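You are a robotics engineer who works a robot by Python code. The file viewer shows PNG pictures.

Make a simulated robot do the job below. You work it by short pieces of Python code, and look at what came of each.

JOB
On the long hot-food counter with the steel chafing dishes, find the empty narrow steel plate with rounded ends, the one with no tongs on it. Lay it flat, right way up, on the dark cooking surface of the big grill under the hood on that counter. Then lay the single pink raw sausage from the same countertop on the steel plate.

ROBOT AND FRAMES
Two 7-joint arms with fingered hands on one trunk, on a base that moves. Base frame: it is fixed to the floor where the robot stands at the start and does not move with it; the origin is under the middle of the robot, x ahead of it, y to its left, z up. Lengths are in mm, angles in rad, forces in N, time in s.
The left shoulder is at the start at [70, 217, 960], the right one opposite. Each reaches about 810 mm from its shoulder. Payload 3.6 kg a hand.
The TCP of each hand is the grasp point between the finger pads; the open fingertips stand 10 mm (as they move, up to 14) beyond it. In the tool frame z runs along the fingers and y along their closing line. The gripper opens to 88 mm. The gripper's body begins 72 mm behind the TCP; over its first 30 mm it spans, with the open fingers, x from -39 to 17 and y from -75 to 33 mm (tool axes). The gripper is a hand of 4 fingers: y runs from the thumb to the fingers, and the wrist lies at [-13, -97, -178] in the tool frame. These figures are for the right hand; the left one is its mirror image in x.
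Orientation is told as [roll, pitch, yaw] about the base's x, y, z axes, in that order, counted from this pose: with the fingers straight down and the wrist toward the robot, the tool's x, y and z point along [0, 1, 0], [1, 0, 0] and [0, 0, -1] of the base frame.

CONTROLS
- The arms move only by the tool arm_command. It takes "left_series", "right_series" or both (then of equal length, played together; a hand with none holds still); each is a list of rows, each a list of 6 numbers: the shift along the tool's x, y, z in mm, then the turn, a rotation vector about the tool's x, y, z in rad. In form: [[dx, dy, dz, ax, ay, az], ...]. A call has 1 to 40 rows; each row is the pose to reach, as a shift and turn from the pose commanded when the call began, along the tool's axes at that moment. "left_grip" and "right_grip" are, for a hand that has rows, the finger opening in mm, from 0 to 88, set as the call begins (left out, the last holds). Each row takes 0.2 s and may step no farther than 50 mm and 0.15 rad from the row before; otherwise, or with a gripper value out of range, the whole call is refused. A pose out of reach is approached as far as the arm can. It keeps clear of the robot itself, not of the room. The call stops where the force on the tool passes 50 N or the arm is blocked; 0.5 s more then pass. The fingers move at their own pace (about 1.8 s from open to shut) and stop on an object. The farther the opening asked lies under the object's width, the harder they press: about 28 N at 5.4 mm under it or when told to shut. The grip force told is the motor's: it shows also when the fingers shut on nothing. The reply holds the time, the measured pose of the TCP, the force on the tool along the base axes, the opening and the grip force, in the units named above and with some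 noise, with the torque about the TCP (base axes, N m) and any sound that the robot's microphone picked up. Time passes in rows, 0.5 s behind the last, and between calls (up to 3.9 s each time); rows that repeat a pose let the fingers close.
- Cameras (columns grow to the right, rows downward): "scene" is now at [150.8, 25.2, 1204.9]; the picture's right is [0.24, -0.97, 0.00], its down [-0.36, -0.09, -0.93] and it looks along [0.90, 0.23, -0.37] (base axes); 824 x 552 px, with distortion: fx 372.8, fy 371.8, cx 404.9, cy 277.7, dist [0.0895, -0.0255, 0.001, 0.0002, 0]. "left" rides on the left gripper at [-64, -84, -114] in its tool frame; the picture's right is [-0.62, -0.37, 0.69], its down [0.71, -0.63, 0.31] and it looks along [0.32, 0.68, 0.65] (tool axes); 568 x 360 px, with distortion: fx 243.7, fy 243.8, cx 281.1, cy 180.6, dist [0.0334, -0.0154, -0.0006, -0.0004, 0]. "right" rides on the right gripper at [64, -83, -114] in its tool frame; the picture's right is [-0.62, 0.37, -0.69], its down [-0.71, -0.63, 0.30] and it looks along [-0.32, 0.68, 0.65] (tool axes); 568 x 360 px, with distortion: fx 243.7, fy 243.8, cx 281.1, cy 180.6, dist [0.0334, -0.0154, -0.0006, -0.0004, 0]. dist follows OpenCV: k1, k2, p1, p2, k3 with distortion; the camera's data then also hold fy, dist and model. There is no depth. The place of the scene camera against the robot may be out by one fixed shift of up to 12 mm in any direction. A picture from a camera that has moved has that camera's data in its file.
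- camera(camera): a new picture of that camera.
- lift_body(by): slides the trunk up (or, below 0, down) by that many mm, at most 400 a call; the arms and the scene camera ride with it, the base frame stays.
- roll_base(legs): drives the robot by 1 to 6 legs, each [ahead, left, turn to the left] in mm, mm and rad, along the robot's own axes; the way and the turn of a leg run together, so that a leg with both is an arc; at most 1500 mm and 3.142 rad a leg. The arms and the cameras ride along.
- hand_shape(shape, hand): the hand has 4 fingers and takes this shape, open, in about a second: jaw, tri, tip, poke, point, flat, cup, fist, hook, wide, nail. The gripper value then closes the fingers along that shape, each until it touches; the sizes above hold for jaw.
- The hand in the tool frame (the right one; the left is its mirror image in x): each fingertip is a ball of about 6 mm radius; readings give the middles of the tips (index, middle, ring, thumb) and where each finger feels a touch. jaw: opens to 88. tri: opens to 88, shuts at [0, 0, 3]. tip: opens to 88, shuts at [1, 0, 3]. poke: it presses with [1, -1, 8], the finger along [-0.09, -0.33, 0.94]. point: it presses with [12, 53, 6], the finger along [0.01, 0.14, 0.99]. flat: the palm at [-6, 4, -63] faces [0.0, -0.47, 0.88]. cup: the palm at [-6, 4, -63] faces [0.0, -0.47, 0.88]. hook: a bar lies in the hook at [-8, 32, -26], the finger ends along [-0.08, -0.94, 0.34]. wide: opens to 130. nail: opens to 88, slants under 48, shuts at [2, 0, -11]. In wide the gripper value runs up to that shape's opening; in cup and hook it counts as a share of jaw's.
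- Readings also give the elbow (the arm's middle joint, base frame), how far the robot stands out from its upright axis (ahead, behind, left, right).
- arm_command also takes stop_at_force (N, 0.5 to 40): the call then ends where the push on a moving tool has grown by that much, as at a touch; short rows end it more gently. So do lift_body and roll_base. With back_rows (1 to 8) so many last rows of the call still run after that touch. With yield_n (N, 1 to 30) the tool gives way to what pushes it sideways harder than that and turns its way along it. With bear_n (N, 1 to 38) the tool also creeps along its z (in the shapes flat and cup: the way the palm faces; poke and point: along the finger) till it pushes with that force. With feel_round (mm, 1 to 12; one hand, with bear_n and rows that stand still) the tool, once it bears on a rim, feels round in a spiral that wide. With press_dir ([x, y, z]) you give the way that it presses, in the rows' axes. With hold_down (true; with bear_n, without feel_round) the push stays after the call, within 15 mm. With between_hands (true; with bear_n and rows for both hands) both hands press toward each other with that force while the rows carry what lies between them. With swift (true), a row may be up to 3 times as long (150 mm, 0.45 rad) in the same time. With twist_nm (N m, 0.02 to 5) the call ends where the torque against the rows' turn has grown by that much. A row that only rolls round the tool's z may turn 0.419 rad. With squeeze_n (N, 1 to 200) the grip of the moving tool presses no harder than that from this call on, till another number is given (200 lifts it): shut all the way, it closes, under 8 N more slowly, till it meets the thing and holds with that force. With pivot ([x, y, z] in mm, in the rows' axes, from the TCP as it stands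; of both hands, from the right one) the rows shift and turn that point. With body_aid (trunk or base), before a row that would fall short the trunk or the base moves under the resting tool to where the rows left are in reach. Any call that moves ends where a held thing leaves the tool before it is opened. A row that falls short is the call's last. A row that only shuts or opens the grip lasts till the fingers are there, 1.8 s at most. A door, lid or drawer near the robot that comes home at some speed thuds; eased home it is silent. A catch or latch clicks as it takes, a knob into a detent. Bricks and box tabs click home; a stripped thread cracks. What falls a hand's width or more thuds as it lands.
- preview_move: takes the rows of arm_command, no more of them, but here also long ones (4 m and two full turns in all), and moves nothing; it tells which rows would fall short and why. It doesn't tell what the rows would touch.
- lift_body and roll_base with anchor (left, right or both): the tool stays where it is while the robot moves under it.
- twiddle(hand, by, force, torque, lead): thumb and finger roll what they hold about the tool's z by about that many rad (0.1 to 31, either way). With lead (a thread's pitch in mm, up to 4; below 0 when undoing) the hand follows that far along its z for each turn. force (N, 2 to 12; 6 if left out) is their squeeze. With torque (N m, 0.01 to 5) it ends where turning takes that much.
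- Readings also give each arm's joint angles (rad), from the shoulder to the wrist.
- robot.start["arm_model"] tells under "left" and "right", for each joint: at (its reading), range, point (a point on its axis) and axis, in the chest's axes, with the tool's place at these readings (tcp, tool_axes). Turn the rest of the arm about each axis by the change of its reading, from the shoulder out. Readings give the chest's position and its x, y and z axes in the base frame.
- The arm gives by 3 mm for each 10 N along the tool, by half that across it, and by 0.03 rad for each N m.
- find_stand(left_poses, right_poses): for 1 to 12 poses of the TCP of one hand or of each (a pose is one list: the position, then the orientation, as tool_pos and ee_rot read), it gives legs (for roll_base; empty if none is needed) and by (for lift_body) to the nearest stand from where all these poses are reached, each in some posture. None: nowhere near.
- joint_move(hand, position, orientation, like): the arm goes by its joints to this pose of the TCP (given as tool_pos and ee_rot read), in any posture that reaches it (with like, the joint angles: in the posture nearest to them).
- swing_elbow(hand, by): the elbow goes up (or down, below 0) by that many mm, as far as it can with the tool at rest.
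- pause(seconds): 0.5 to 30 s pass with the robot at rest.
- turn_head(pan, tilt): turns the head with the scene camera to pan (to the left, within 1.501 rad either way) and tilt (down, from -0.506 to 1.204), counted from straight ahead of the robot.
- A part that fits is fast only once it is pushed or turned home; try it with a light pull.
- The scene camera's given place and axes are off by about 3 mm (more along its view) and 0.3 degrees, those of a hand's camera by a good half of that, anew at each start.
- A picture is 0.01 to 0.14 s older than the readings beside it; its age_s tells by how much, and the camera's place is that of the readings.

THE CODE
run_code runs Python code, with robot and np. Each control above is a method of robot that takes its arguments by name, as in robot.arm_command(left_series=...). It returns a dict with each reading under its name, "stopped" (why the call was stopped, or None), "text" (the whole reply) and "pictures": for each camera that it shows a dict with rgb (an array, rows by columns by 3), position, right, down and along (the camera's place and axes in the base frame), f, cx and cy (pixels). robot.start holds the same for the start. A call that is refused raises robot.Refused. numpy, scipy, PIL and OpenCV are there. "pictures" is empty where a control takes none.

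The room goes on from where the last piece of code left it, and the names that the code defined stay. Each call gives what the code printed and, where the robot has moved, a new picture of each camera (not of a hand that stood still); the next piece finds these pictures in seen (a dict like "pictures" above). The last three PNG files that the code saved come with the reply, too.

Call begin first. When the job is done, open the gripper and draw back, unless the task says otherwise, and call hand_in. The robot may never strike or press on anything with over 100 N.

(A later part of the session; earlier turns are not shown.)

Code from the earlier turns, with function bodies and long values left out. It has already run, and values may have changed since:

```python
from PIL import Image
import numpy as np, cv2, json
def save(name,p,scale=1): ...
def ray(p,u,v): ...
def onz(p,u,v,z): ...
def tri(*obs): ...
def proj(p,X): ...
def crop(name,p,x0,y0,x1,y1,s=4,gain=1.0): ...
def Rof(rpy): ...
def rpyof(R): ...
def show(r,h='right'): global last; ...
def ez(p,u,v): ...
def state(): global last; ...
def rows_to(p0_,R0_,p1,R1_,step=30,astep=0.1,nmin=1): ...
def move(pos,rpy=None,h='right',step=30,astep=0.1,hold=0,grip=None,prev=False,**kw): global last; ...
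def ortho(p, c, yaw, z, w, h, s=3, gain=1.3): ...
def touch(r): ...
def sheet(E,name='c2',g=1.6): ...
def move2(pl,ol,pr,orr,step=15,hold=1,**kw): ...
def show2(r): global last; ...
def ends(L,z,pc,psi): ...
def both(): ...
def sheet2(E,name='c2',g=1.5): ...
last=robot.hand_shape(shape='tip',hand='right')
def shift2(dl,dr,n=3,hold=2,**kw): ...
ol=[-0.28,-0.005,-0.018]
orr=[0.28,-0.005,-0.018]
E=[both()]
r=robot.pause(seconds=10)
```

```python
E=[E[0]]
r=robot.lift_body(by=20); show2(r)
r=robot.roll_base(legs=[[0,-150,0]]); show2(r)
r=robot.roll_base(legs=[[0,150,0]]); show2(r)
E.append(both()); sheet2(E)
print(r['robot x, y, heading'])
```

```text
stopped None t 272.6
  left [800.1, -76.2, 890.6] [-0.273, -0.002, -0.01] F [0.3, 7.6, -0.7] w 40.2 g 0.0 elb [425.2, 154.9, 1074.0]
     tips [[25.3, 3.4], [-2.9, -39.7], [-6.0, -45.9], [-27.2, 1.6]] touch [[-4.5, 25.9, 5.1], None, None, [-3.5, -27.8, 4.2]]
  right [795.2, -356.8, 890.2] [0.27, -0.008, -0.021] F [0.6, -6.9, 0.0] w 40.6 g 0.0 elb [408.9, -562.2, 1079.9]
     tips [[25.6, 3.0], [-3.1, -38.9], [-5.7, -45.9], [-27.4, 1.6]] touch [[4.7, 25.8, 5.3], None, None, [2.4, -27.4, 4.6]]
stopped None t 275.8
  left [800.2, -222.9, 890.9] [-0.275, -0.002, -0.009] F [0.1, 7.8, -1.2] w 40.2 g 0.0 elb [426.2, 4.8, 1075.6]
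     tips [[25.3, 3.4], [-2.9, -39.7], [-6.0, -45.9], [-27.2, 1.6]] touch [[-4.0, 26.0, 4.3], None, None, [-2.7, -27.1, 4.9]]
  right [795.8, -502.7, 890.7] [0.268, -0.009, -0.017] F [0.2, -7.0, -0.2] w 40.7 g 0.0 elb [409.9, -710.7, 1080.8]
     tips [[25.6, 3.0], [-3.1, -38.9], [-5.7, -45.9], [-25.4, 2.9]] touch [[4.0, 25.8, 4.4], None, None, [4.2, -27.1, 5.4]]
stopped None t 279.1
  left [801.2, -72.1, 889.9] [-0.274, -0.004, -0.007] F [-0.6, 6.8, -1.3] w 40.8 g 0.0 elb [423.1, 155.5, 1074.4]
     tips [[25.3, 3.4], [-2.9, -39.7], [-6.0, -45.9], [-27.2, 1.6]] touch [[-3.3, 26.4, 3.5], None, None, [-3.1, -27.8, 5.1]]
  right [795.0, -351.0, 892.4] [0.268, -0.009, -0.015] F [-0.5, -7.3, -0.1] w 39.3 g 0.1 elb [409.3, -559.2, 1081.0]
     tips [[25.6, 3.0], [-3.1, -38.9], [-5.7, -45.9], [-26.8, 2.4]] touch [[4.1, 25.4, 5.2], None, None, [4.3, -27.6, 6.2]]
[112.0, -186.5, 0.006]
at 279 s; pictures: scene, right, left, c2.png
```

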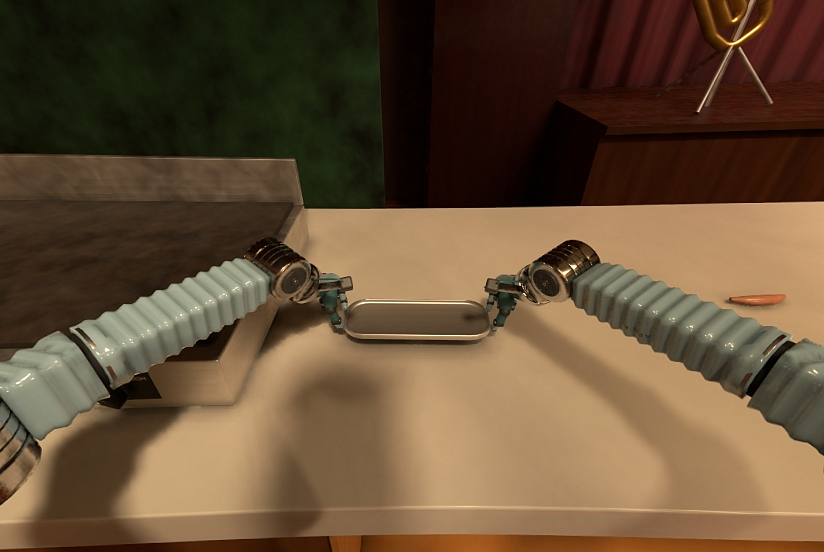

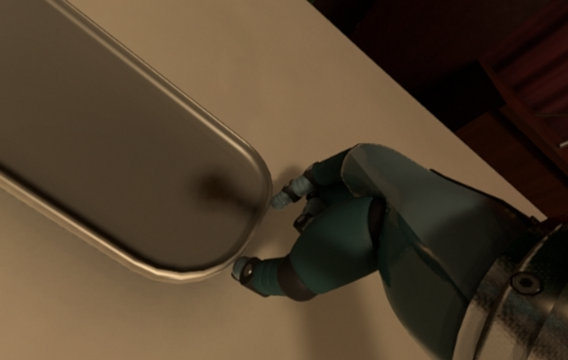

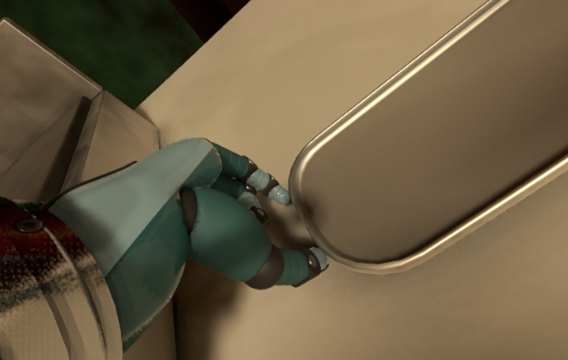

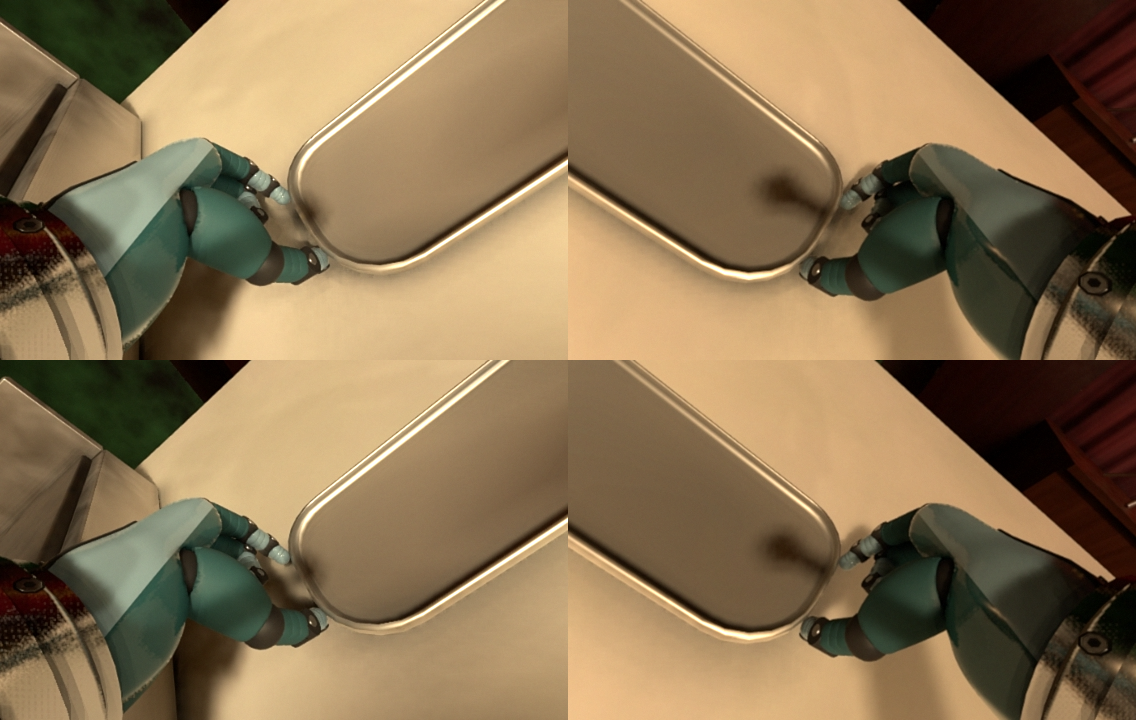

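```python
r=robot.lift_body(by=115); show2(r)
ok=r['stopped'] is None and r['left_wrist_force'][1]>4.5 and r['left_tool_pos'][2]>998
if ok:
    r=robot.roll_base(legs=[[0,600,0]]); show2(r); print(r['robot x, y, heading'])
```

```text
stopped None t 281.7
  left [800.4, -73.3, 1004.3] [-0.274, -0.004, -0.007] F [0.4, 7.3, -1.7] w 39.9 g 0.2 elb [423.9, 155.3, 1186.5]
     tips [[26.1, 4.5], [-2.9, -39.7], [-6.0, -45.9], [-27.5, 2.3]] touch [[-4.1, 25.2, 6.0], None, None, [-4.2, -27.9, 4.6]]
  right [794.6, -353.1, 1005.5] [0.268, -0.007, -0.015] F [0.2, -8.2, -0.5] w 40.8 g 0.0 elb [408.3, -557.4, 1194.2]
     tips [[25.6, 3.0], [-3.1, -38.9], [-5.7, -45.9], [-26.9, 2.9]] touch [[4.9, 25.8, 4.4], None, None, [4.2, -27.8, 4.0]]
stopped None t 290.0
  left [796.7, 511.4, 1007.6] [-0.273, -0.005, -0.015] F [0.2, 7.5, -0.6] w 39.9 g 0.0 elb [422.3, 743.3, 1191.1]
     tips [[26.5, 3.3], [-2.9, -39.7], [-6.0, -45.9], [-27.3, 1.8]] touch [[-3.6, 26.5, 4.4], None, None, [-3.0, -28.1, 6.3]]
  right [791.2, 232.7, 1005.8] [0.273, -0.013, -0.018] F [-0.8, -7.7, -0.9] w 38.5 g 0.1 elb [405.7, 26.7, 1190.0]
     tips [[26.2, 2.5], [-3.1, -38.9], [-5.7, -45.9], [-26.8, 1.5]] touch [[4.1, 27.0, 5.3], None, None, [3.3, -27.3, 6.2]]
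[109.9, 401.8, 0.005]
at 290 s; pictures: scene, right, left
```

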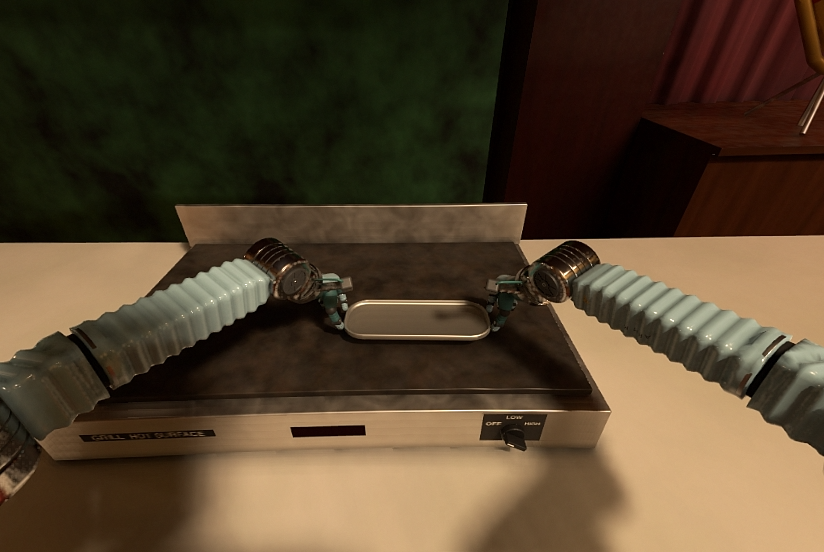

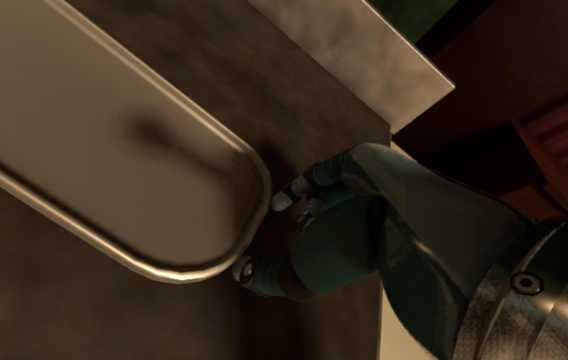

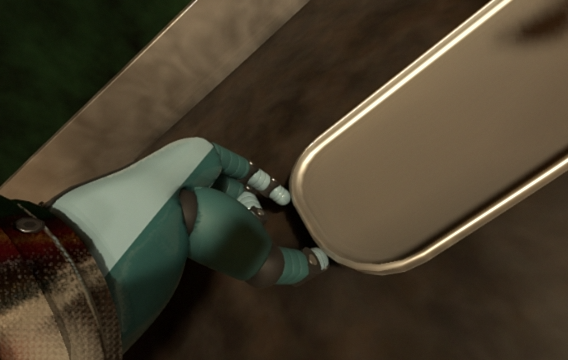

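```python
r=robot.lift_body(by=-22); show2(r)
for i in range(12):
    r=robot.lift_body(by=-2,stop_at_force=2); 
    r2=robot.pause(seconds=0.6); last=r2
    fz=r2['left_wrist_force'][2]+r2['right_wrist_force'][2]
    print(r['stopped'],r2['left_tool_pos'][2],r2['right_tool_pos'][2],r2['left_wrist_force'],r2['right_wrist_force'])
    if r['stopped'] or fz>1.2: break
show2(last)
```

```text
stopped None t 291.2
  left [797.2, 513.2, 985.8] [-0.273, -0.004, -0.011] F [-0.4, 8.0, -0.3] w 40.3 g 0.0 elb [423.8, 744.9, 1166.7]
     tips [[26.5, 3.3], [-2.9, -39.7], [-6.0, -45.9], [-27.3, 1.8]] touch [[-3.7, 26.0, 5.4], None, None, [-3.7, -28.3, 5.8]]
  right [790.6, 232.8, 984.8] [0.271, -0.013, -0.018] F [-0.2, -7.7, -1.1] w 39.5 g 0.0 elb [409.6, 26.7, 1173.9]
     tips [[26.2, 2.5], [-3.1, -38.9], [-5.7, -45.9], [-28.0, 1.6]] touch [[4.2, 26.2, 5.0], None, None, [3.5, -27.6, 5.2]]
None 983.3 983.1 [0.0, 7.3, -1.7] [0.4, -7.6, -0.9]
None 980.4 981.3 [0.6, 7.8, -0.8] [-0.7, -8.5, -0.7]
None 979.3 978.8 [-0.3, 7.1, -0.9] [0.2, -6.6, 0.1]
None 977.1 978.5 [0.4, 7.6, -0.2] [-0.4, -7.2, 0.1]
the force on the tool changed by as much as was asked; the commanded pose is now the measured one 975.2 976.7 [0.8, 4.1, 0.7] [0.3, -3.9, -1.2]
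stopped None t 298.8
  left [798.5, 515.1, 975.2] [-0.275, -0.008, -0.014] F [0.8, 4.1, 0.7] w 40.5 g 0.1 elb [423.6, 743.8, 1157.5]
     tips [[26.5, 3.9], [-2.9, -39.7], [-6.0, -45.9], [-27.3, 3.2]] touch [None, None, None, [-5.0, -27.4, 5.5]]
  right [792.1, 232.6, 976.7] [0.266, -0.012, -0.018] F [0.3, -3.9, -1.2] w 40.2 g 0.1 elb [406.4, 27.7, 1166.3]
     tips [[25.9, 2.8], [-3.1, -38.9], [-5.7, -45.9], [-27.3, 3.5]] touch [None, None, None, [5.2, -27.5, 6.1]]
at 299 s; pictures: scene, right, left
```

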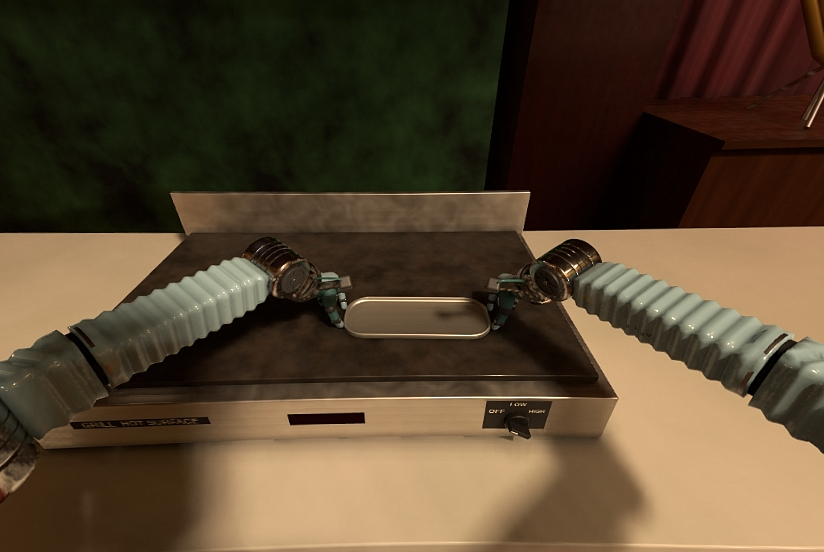

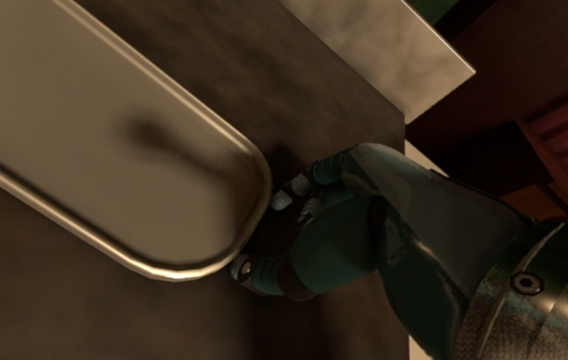

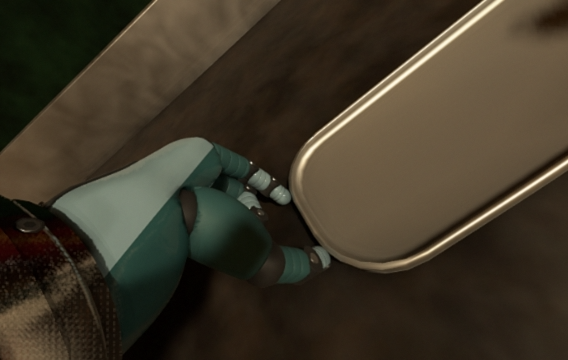

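```python
r=shift2([0,10,0],[0,-10,0],n=8,hold=2); print([l for l in r['text'].split('\n') if 'heard' in l])
r=shift2([0,20,70],[0,-20,70],n=6,hold=1)
Ld,Rd=both()
pc=np.array([795,373])
Image.fromarray(np.vstack([ortho(p,pc,0,976,330,160,3) for p in [Ld,Rd]])).save('c1.png')
```

```text
stopped None t 301.0
  left [798.1, 523.5, 976.4] [-0.277, -0.007, -0.012] F [0.2, 0.8, 0.2] w 39.8 g 0.0 elb [421.6, 743.6, 1156.4]
     tips [[26.5, 3.9], [-2.9, -39.7], [-6.0, -45.9], [-26.8, 2.9]] touch None
  right [793.2, 223.5, 976.6] [0.271, -0.013, -0.022] F [-0.1, -0.4, -0.2] w 39.3 g 0.0 elb [400.8, 21.9, 1162.8]
     tips [[25.9, 2.8], [-3.1, -38.9], [-5.7, -45.9], [-26.8, 2.2]] touch [None, None, None, [-4.9, -29.5, 10.8]]
[]
stopped None t 302.6
  left [797.6, 542.8, 1047.4] [-0.277, -0.007, -0.012] F [-0.2, 1.2, -0.2] w 39.8 g 0.1 elb [420.1, 758.0, 1181.3]
     tips [[26.5, 3.9], [-2.9, -39.7], [-6.0, -45.9], [-26.8, 2.9]] touch None
  right [791.2, 203.6, 1047.3] [0.271, -0.013, -0.022] F [-0.2, 0.0, -0.7] w 39.3 g 0.0 elb [396.1, 13.1, 1191.3]
     tips [[25.9, 2.8], [-3.1, -38.9], [-5.7, -45.9], [-26.8, 2.2]] touch None
at 303 s; pictures: scene, right, left, c1.png
```

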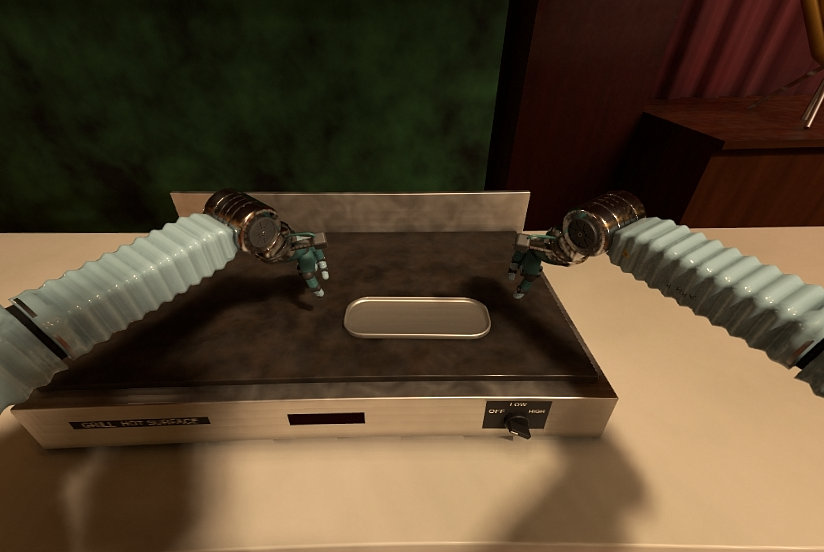

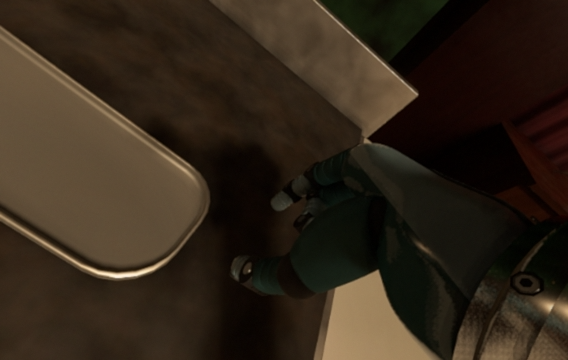

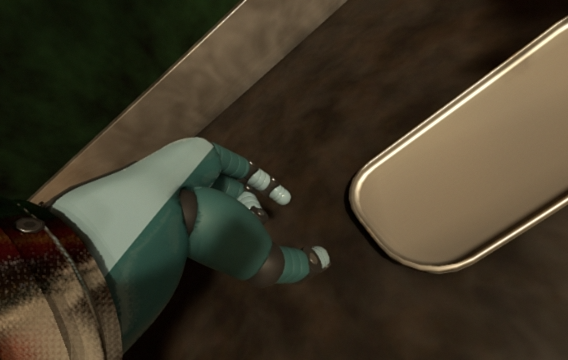

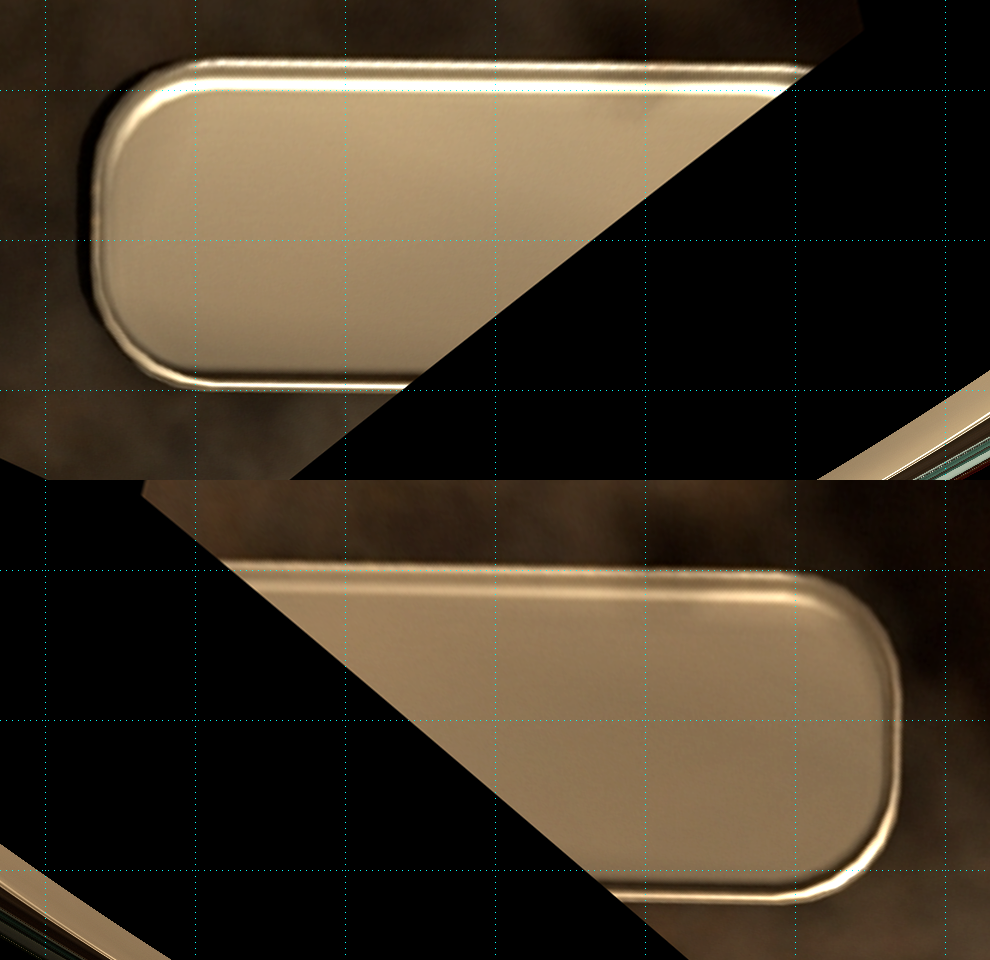

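```python
r=move2([620,600,1200],[0,0,0],[690,190,1150],[0,0,0],step=25,hold=1)
robot.hand_shape(shape='jaw',hand='left'); last=robot.hand_shape(shape='jaw',hand='right')
r=robot.roll_base(legs=[[0,-1090,0]]); show2(r); print(r['robot x, y, heading'],r['chest position'])
last=robot.turn_head(pan=-0.1,tilt=0.55)
```

```text
stopped None t 305.4
  left [620.3, 601.2, 1198.5] [0.001, 0.0, 0.002] F [-0.5, 1.0, 0.4] w 39.8 g 0.1 elb [340.9, 845.8, 1243.9]
     tips [[26.5, 3.9], [-2.9, -39.7], [-6.0, -45.9], [-26.8, 2.9]] touch None
  right [691.7, 190.7, 1150.6] [0.003, -0.003, 0.0] F [0.9, 0.4, -0.3] w 39.3 g 0.0 elb [361.2, -28.8, 1236.0]
     tips [[25.9, 2.8], [-3.1, -38.9], [-5.7, -45.9], [-26.8, 2.2]] touch None
stopped None t 322.0
  left [611.8, -505.0, 1198.8] [0.001, 0.001, -0.032] F [0.1, -0.4, -0.2] w 83.3 g 0.0 elb [334.0, -251.6, 1242.2]
     tips [[49.8, 1.9], [49.7, 3.0], [50.3, 0.4], [-50.0, 1.0]] touch None
  right [667.7, -919.1, 1150.8] [-0.003, -0.002, -0.033] F [-1.0, 0.2, 0.5] w 82.0 g 0.1 elb [327.3, -1123.8, 1235.8]
     tips [[46.2, 3.0], [50.6, 3.5], [49.9, 0.3], [-51.1, 1.1]] touch None
[95.2, -687.2, -0.031] [92.7, -687.6, 1212.3]
at 323 s; pictures: scene, right, left
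```

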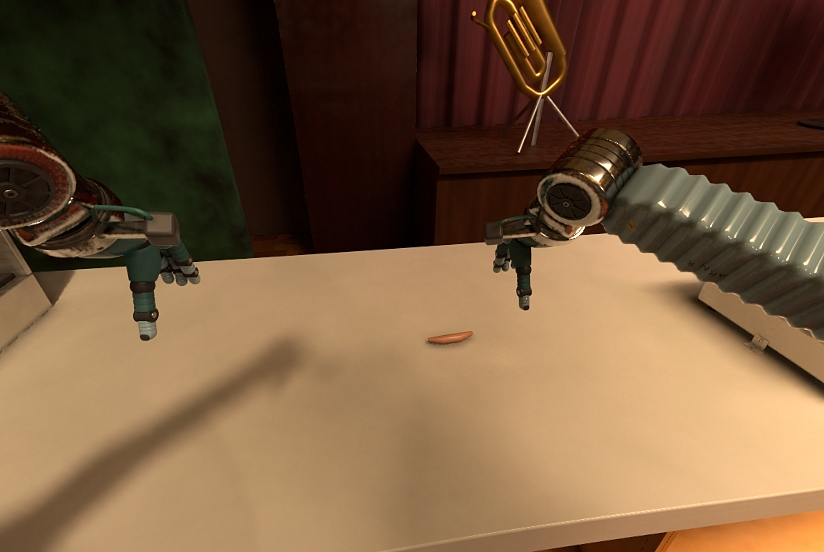

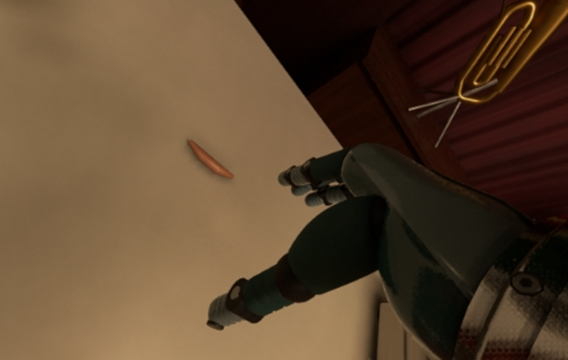

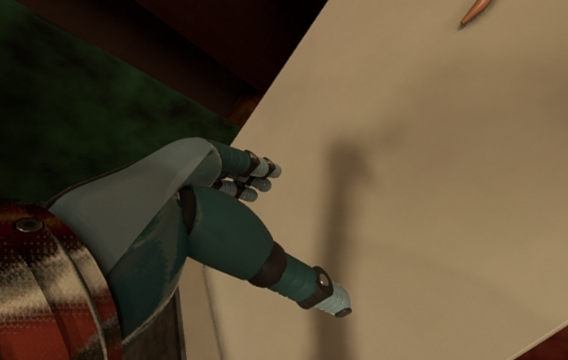

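```python
S5,R10,L10=seen['scene'],seen['right'],seen['left']
print(tri((S5,427,340),(R10,188,141),(L10,460,28)),tri((S5,473,333),(R10,233,177)))
print(onz(R10,188,141,862),onz(R10,233,177,862),onz(R10,208,160,862))
print('edge',onz(S5,400,549,850),onz(S5,823,489,850),onz(L10,567,322,850),onz(L10,515,358,850))
print('chafing',onz(S5,699,298,850),onz(S5,823,397,850))
crop('c1',R10,170,125,250,195,10,1.4)
crop('c2',S5,415,320,485,355,12)
for pit in [0,-0.2,-0.35]:
    print(pit,robot.find_stand(right_poses=[[905,-905,860,0,pit,0.05],[905,-905,950,0,pit,0.05]])['text'])
```

```text
(array([ 894.4, -844.1,  858.4]), [5.6, 6.5, 1.0]) (array([ 895. , -953.4,  871.4]), [4.1, 4.1])
[ 885.5 -848.3  862. ] [ 900.4 -959.6  862. ] [ 886.5 -898.8  862. ]
edge [ 497.7 -728.6  850. ] [  507.  -1375.8   850. ] [ 496.1 -560.9  850. ] [ 493.1 -489.2  850. ]
chafing [  992.7 -1597.4   850. ] [  662.9 -1560.7   850. ]
0 legs: [[0.0, -150.0, 0.0], [0.0, 0.0, 1.047]]
by: -100.0
-0.2 legs: [[0.0, -75.0, 0.0], [0.0, 0.0, 1.047]]
by: -100.0
-0.35 legs: [[0.0, 0.0, 1.047]]
by: -200.0
at 325 s; pictures: scene, c1.png, c2.png
```

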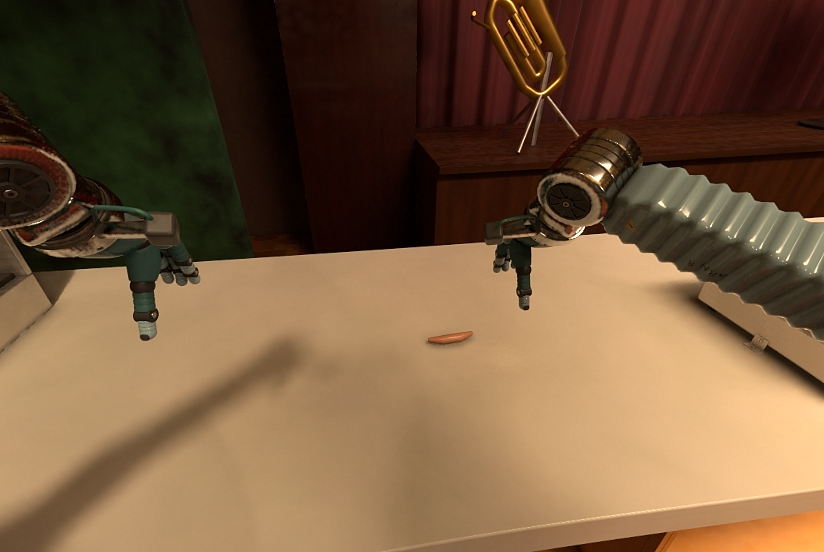

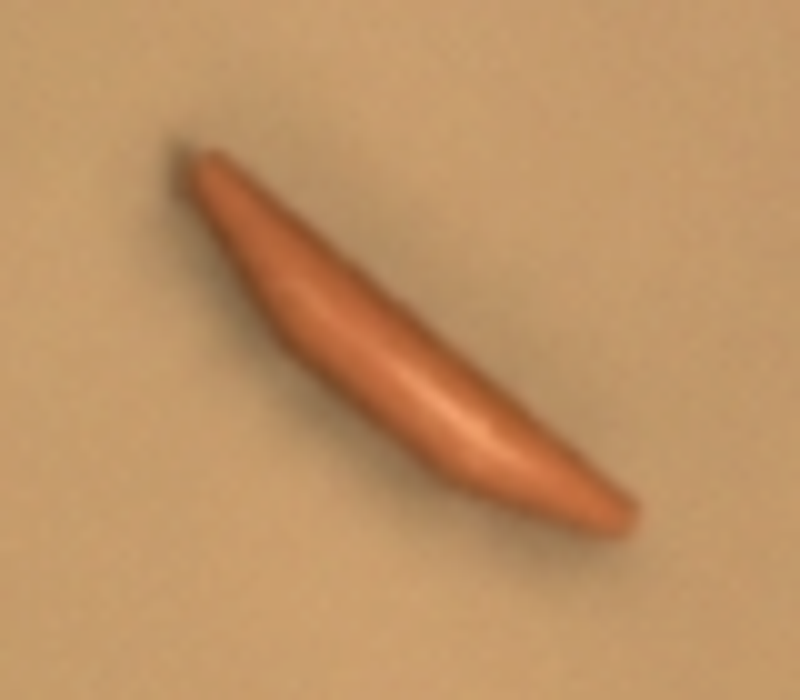

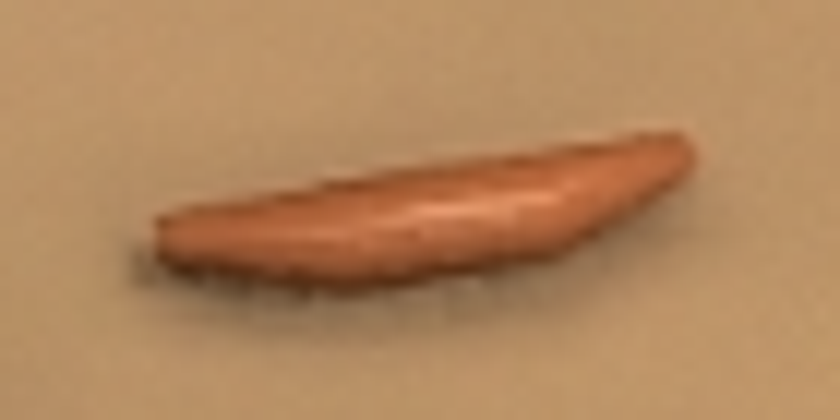

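```python
r=robot.roll_base(legs=[[48,0,0.031]]); show2(r); print(r['robot x, y, heading'])
r=robot.lift_body(by=-125); show2(r); print(r['chest position'])
move([860,-905,940],[0,-0.1,0.13],prev=True)
move([888,-902,858],[0,-0.1,0.13],prev=True)
move([888,-902,858],[0,0,0.13],prev=True)
```

```text
stopped None t 329.3
  left [652.7, -488.7, 1198.2] [0.001, 0.0, -0.001] F [0.4, 0.0, 0.0] w 83.3 g 0.1 elb [371.8, -245.3, 1244.5]
     tips [[49.8, 1.9], [49.7, 3.0], [50.3, 0.4], [-50.0, 1.0]] touch None
  right [722.2, -899.8, 1151.5] [-0.002, -0.001, -0.003] F [-0.3, -0.5, 0.2] w 82.0 g 0.0 elb [389.5, -1115.0, 1239.0]
     tips [[46.2, 3.0], [50.6, 3.5], [49.9, 0.3], [-49.3, 1.3]] touch None
[142.1, -688.8, 0.002]
stopped None t 331.5
  left [652.3, -488.6, 1074.4] [0.001, -0.002, -0.001] F [-0.5, -0.3, -0.4] w 83.3 g 0.0 elb [368.3, -244.0, 1122.4]
     tips [[49.8, 1.9], [49.7, 3.0], [50.3, 0.4], [-50.0, 1.0]] touch None
  right [721.6, -901.1, 1027.2] [-0.002, -0.002, -0.003] F [0.4, -0.3, 0.9] w 82.0 g 0.0 elb [388.2, -1116.6, 1113.5]
     tips [[46.2, 3.0], [50.6, 3.5], [49.9, 0.3], [-49.3, 1.3]] touch None
[140.2, -687.9, 1090.0]
every row is in reach
right fingertips at the last pose, as now bent (base frame): [[906.0, -894.0, 940.0], [911.0, -907.0, 941.0], [913.0, -921.0, 944.0], [811.0, -912.0, 933.0]]
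every row is in reach
right fingertips at the last pose, as now bent (base frame): [[934.0, -891.0, 858.0], [939.0, -904.0, 859.0], [941.0, -918.0, 862.0], [839.0, -908.0, 851.0]]
every row is in reach
right fingertips at the last pose, as now bent (base frame): [[933.0, -891.0, 854.0], [939.0, -904.0, 854.0], [941.0, -918.0, 857.0], [839.0, -909.0, 856.0]]
at 332 s; pictures: scene, right, left
```

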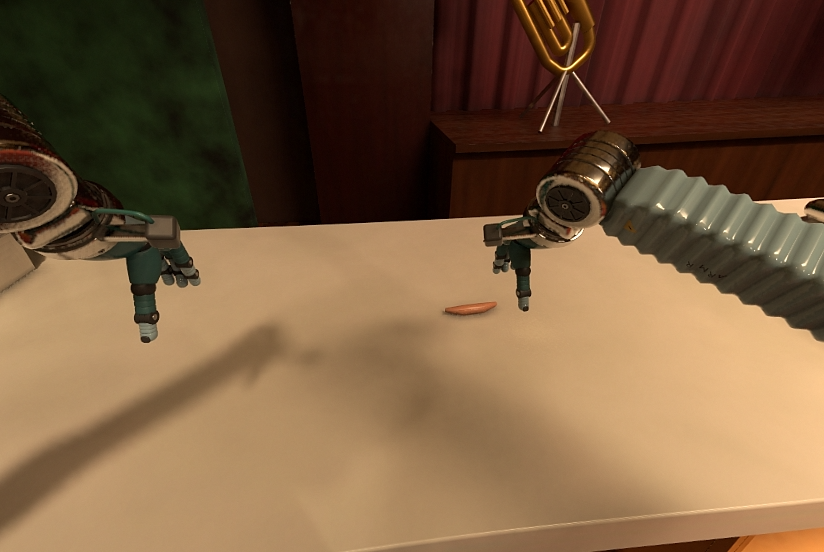

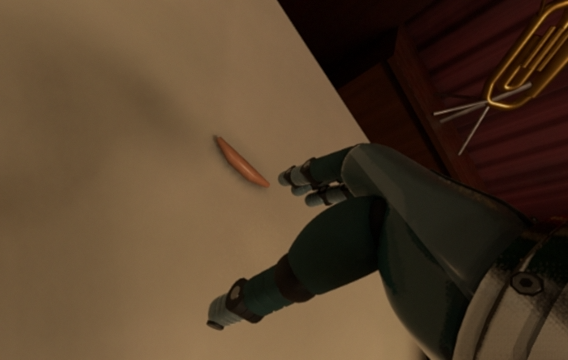

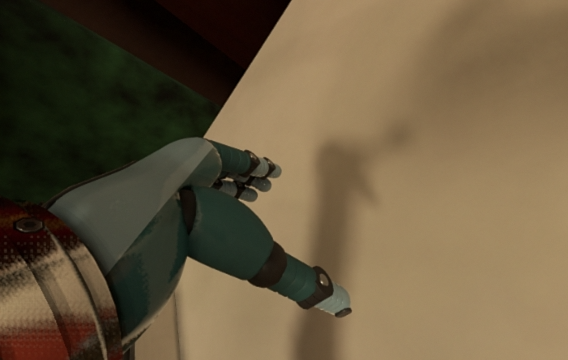

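```python
R11=seen['right']
last=robot.hand_shape(shape='tri',hand='right')
move([870,-902,960],[0,0,0.13],step=20,hold=2,grip=60)
R12=robot.camera(camera='right')['pictures']['right']
move([886,-902,905],[0,0,0.13],step=12,hold=2)
R13=robot.camera(camera='right')['pictures']['right']
c=[888,-902]
ims=[ortho(p,c,0.13,z,150,70,4) for z in [855,860,866] for p in [R12,R13]]
Image.fromarray(np.vstack([np.hstack(ims[0:2]),np.hstack(ims[2:4]),np.hstack(ims[4:6])])).save('c1.png')
```

```text
{'stopped': None, 'time_s': 337.5, 'right_tool_pos': [869.4, -902.4, 958.8], 'right_ee_rot': [-0.003, 0.002, 0.129], 'right_wrist_force': [-0.5, -0.2, -0.3], 'right_ft_torque': [0.0, -0.01, 0.01], 'right_grip_width': 59.4, 'right_grip_force': 0.0, 'right_elbow': [465.5, -1018.5, 1095.5], 'robot x, y, heading': [141.6, -688.8, 0.002], 'chest position': [141.6, -686.7, 1089.8]}
{'stopped': None, 'time_s': 339.2, 'right_tool_pos': [885.6, -900.6, 906.6], 'right_ee_rot': [-0.001, 0.0, 0.129], 'right_wrist_force': [0.2, 0.1, -0.2], 'right_ft_torque': [0.04, 0.04, 0.01], 'right_grip_width': 59.4, 'right_grip_force': 0.0, 'right_elbow': [474.3, -996.6, 1075.6], 'robot x, y, heading': [141.6, -688.8, 0.002], 'chest position': [141.4, -686.9, 1089.8]}
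at 339 s; pictures: scene, right, c1.png
```

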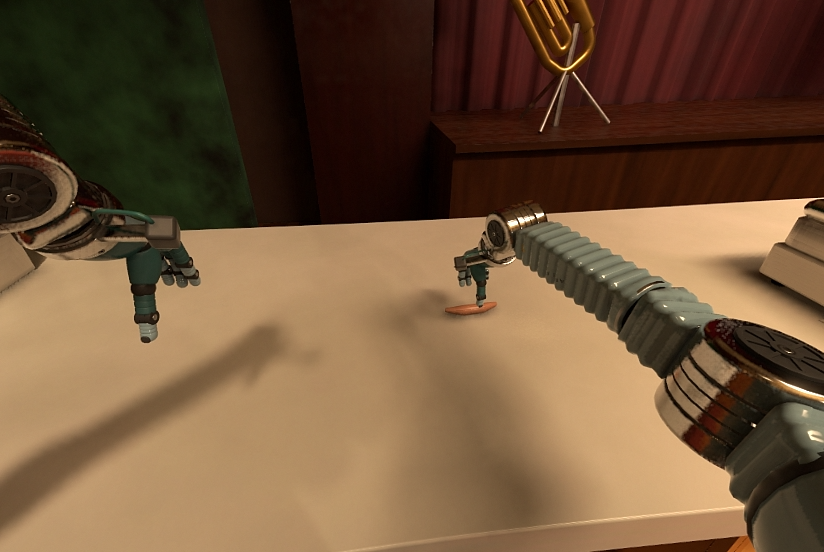

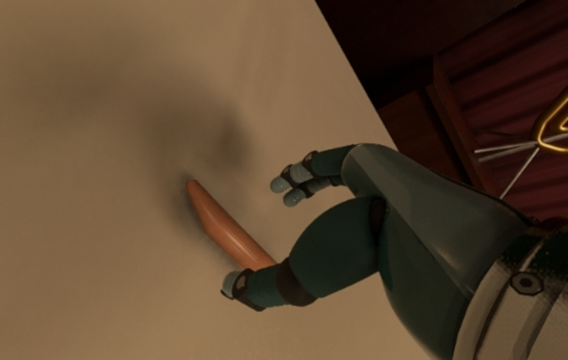

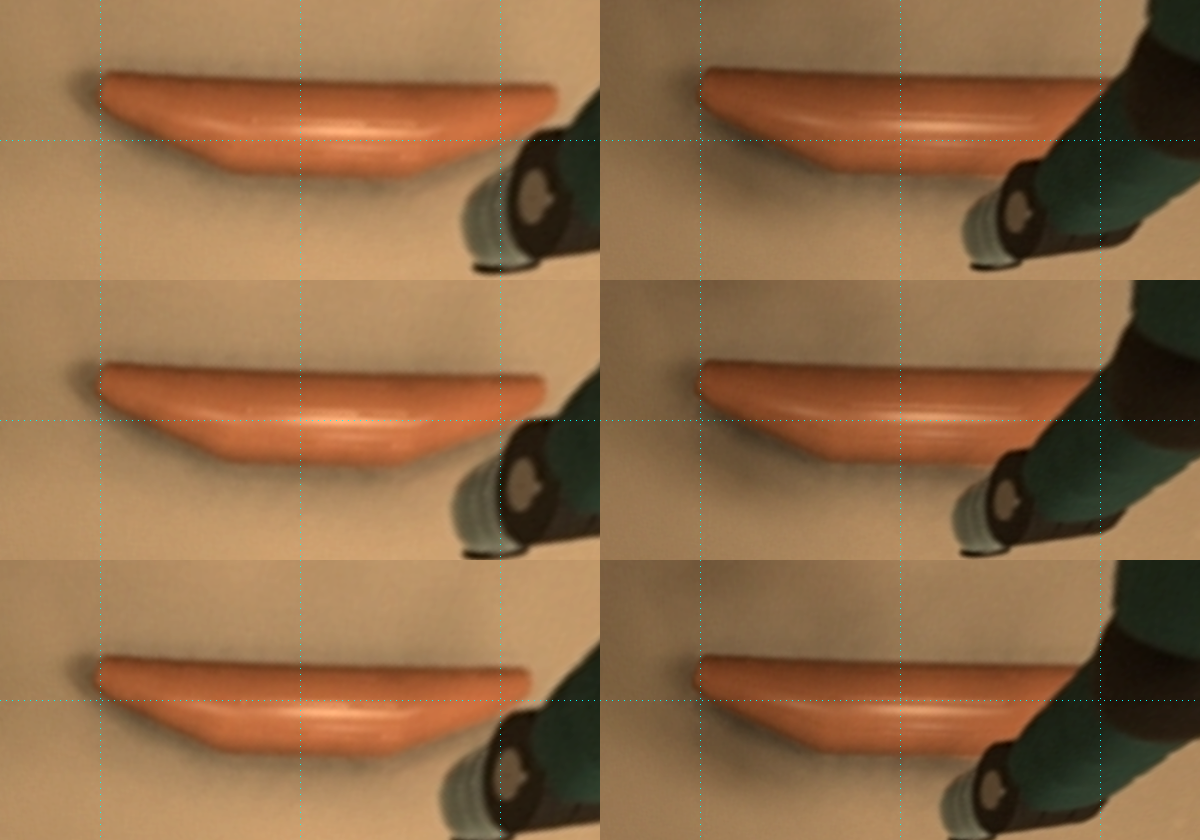

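```python
move([889.5,-907,882],[0,0,0.10],step=6,hold=2,grip=46)
r=move([889.5,-907,853],[0,0,0.10],step=1,stop_at_force=2.5); touch(r)
R14=robot.camera(camera='right')['pictures']['right']
crop('c1',R14,130,90,400,330,4,1.6)
```

```text
{'stopped': None, 'time_s': 340.6, 'right_tool_pos': [890.7, -906.7, 882.0], 'right_ee_rot': [0.005, -0.002, 0.103], 'right_wrist_force': [0.8, 0.5, 0.7], 'right_ft_torque': [-0.01, 0.0, 0.0], 'right_grip_width': 44.2, 'right_grip_force': 0.0, 'right_elbow': [476.1, -985.4, 1066.4], 'robot x, y, heading': [141.6, -688.8, 0.002], 'chest position': [141.2, -686.9, 1089.9]}
{'stopped': "stopped in row 27 (right hand): the force on the tool changed by as much as was asked; the commanded pose now lies on the row's line, as far along as the tool got", 'time_s': 346.4, 'right_tool_pos': [889.2, -906.6, 859.7], 'right_ee_rot': [-0.005, 0.0, 0.105], 'right_wrist_force': [-0.5, -0.4, -0.5], 'right_ft_torque': [-0.01, 0.01, -0.02], 'right_grip_width': 45.8, 'right_grip_force': 0.0, 'right_elbow': [477.4, -982.6, 1057.8], 'robot x, y, heading': [141.6, -688.8, 0.002], 'chest position': [141.2, -686.9, 1089.8]}
  w 45.8 F 0.0 tips [[29.4, 3.3], [29.8, 2.5], [-5.7, -45.2], [-30.5, 2.6]] touch []
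at 346 s; pictures: scene, right, c1.png
```

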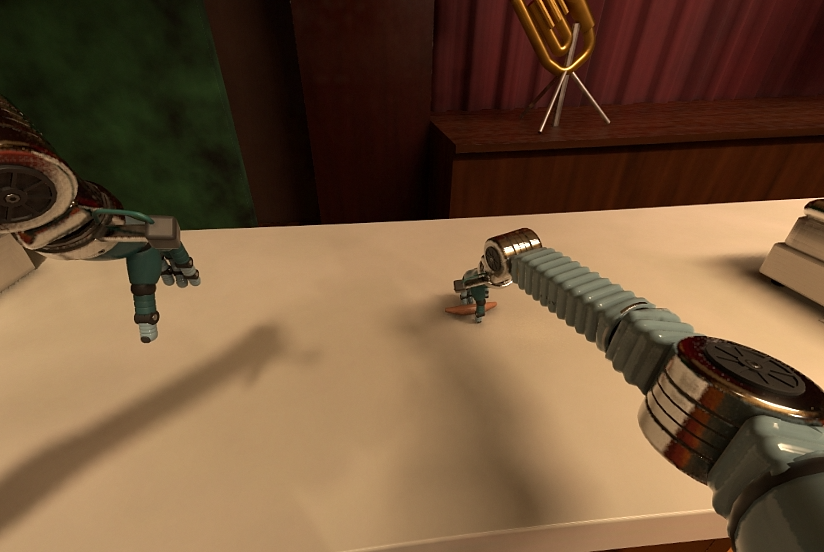

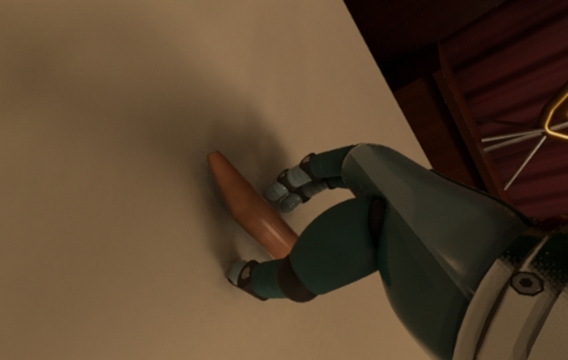

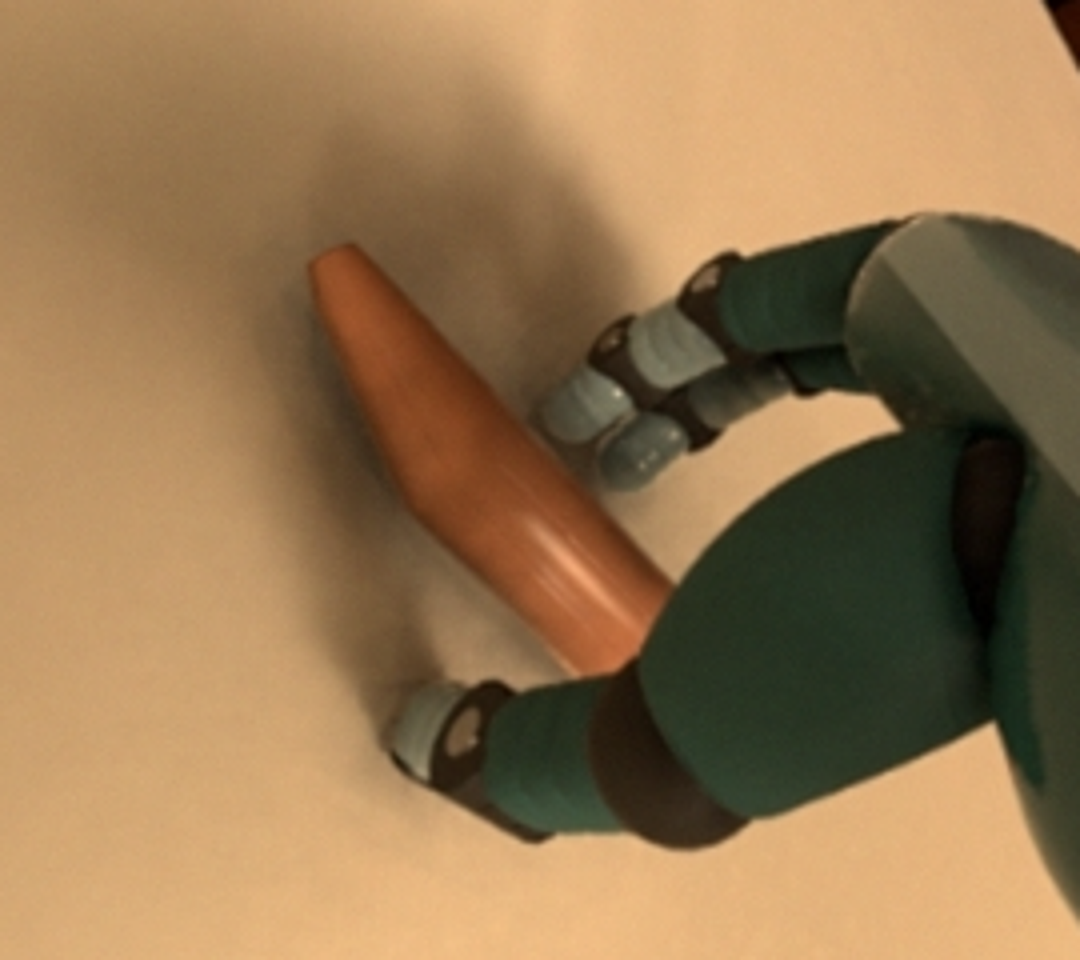

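```python
r=robot.arm_command(right_series=[[0,0,-1,0,0,0]]*14,right_grip=0,squeeze_n=6); show(r); touch(r)
r=robot.pause(seconds=1); show(r); touch(r)
E=[robot.camera(camera='right')['pictures']['right']]
r=robot.arm_command(right_series=[[0,0,-2*i,0,0,0] for i in range(1,9)]); show(r); touch(r)
E.append(robot.camera(camera='right')['pictures']['right'])
r=robot.pause(seconds=6); show(r); touch(r)
E.append(robot.camera(camera='right')['pictures']['right']); sheet(E)
```

```text
{'stopped': None, 'time_s': 349.4, 'right_tool_pos': [889.0, -906.8, 860.1], 'right_ee_rot': [-0.005, 0.0, 0.105], 'right_wrist_force': [-0.4, -0.1, -0.1], 'right_ft_torque': [-0.01, 0.0, 0.0], 'right_grip_width': 15.6, 'right_grip_force': 6.3, 'right_elbow': [473.9, -985.9, 1058.2], 'robot x, y, heading': [141.6, -688.8, 0.002], 'chest position': [141.2, -687.0, 1089.9]}
  w 15.6 F 6.3 tips [[12.7, 3.7], [13.6, 4.1], [-4.6, -54.9], [-17.1, 2.9]] touch [[9.8, 2.9], [9.5, 2.4], None, [-12.7, 2.3]]
{'stopped': None, 'time_s': 350.4, 'right_tool_pos': [889.0, -906.8, 860.1], 'right_ee_rot': [-0.005, 0.0, 0.105], 'right_wrist_force': [0.0, -0.2, 0.5], 'right_ft_torque': [-0.03, -0.02, 0.0], 'right_grip_width': 15.6, 'right_grip_force': 5.3, 'right_elbow': [473.9, -985.9, 1058.2], 'robot x, y, heading': [141.6, -688.8, 0.002], 'chest position': [141.2, -687.0, 1089.9]}
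  w 15.6 F 5.3 tips [[12.7, 3.7], [13.6, 4.1], [-4.6, -54.9], [-17.1, 2.9]] touch [[10.2, 3.4], [10.2, 1.5], None, [-13.3, 2.1]]
{'stopped': None, 'time_s': 352.5, 'right_tool_pos': [889.0, -909.5, 876.4], 'right_ee_rot': [-0.005, 0.0, 0.105], 'right_wrist_force': [-1.1, 0.4, -1.0], 'right_ft_torque': [-0.01, -0.01, 0.02], 'right_grip_width': 15.5, 'right_grip_force': 6.3, 'right_elbow': [475.0, -988.4, 1063.9], 'robot x, y, heading': [141.6, -688.8, 0.002], 'chest position': [141.2, -687.1, 1089.8]}
  w 15.5 F 6.3 tips [[12.7, 3.7], [13.6, 4.1], [-4.6, -54.9], [-17.1, 2.9]] touch [[9.7, 2.4], [10.1, 2.0], None, [-13.3, 1.3]]
{'stopped': None, 'time_s': 358.5, 'right_tool_pos': [890.4, -907.2, 875.8], 'right_ee_rot': [-0.005, 0.0, 0.105], 'right_wrist_force': [-0.9, -0.3, -1.3], 'right_ft_torque': [-0.02, 0.0, 0.01], 'right_grip_width': 16.4, 'right_grip_force': 6.3, 'right_elbow': [472.6, -985.6, 1064.2], 'robot x, y, heading': [141.6, -688.8, 0.002], 'chest position': [141.3, -687.0, 1089.8]}
  w 16.4 F 6.3 tips [[12.3, 3.1], [13.0, 2.9], [-2.8, -54.2], [-17.1, 2.9]] touch [[9.2, 0.5], [8.9, 2.0], None, [-12.7, 1.2]]
at 358 s; pictures: scene, right, c2.png
```

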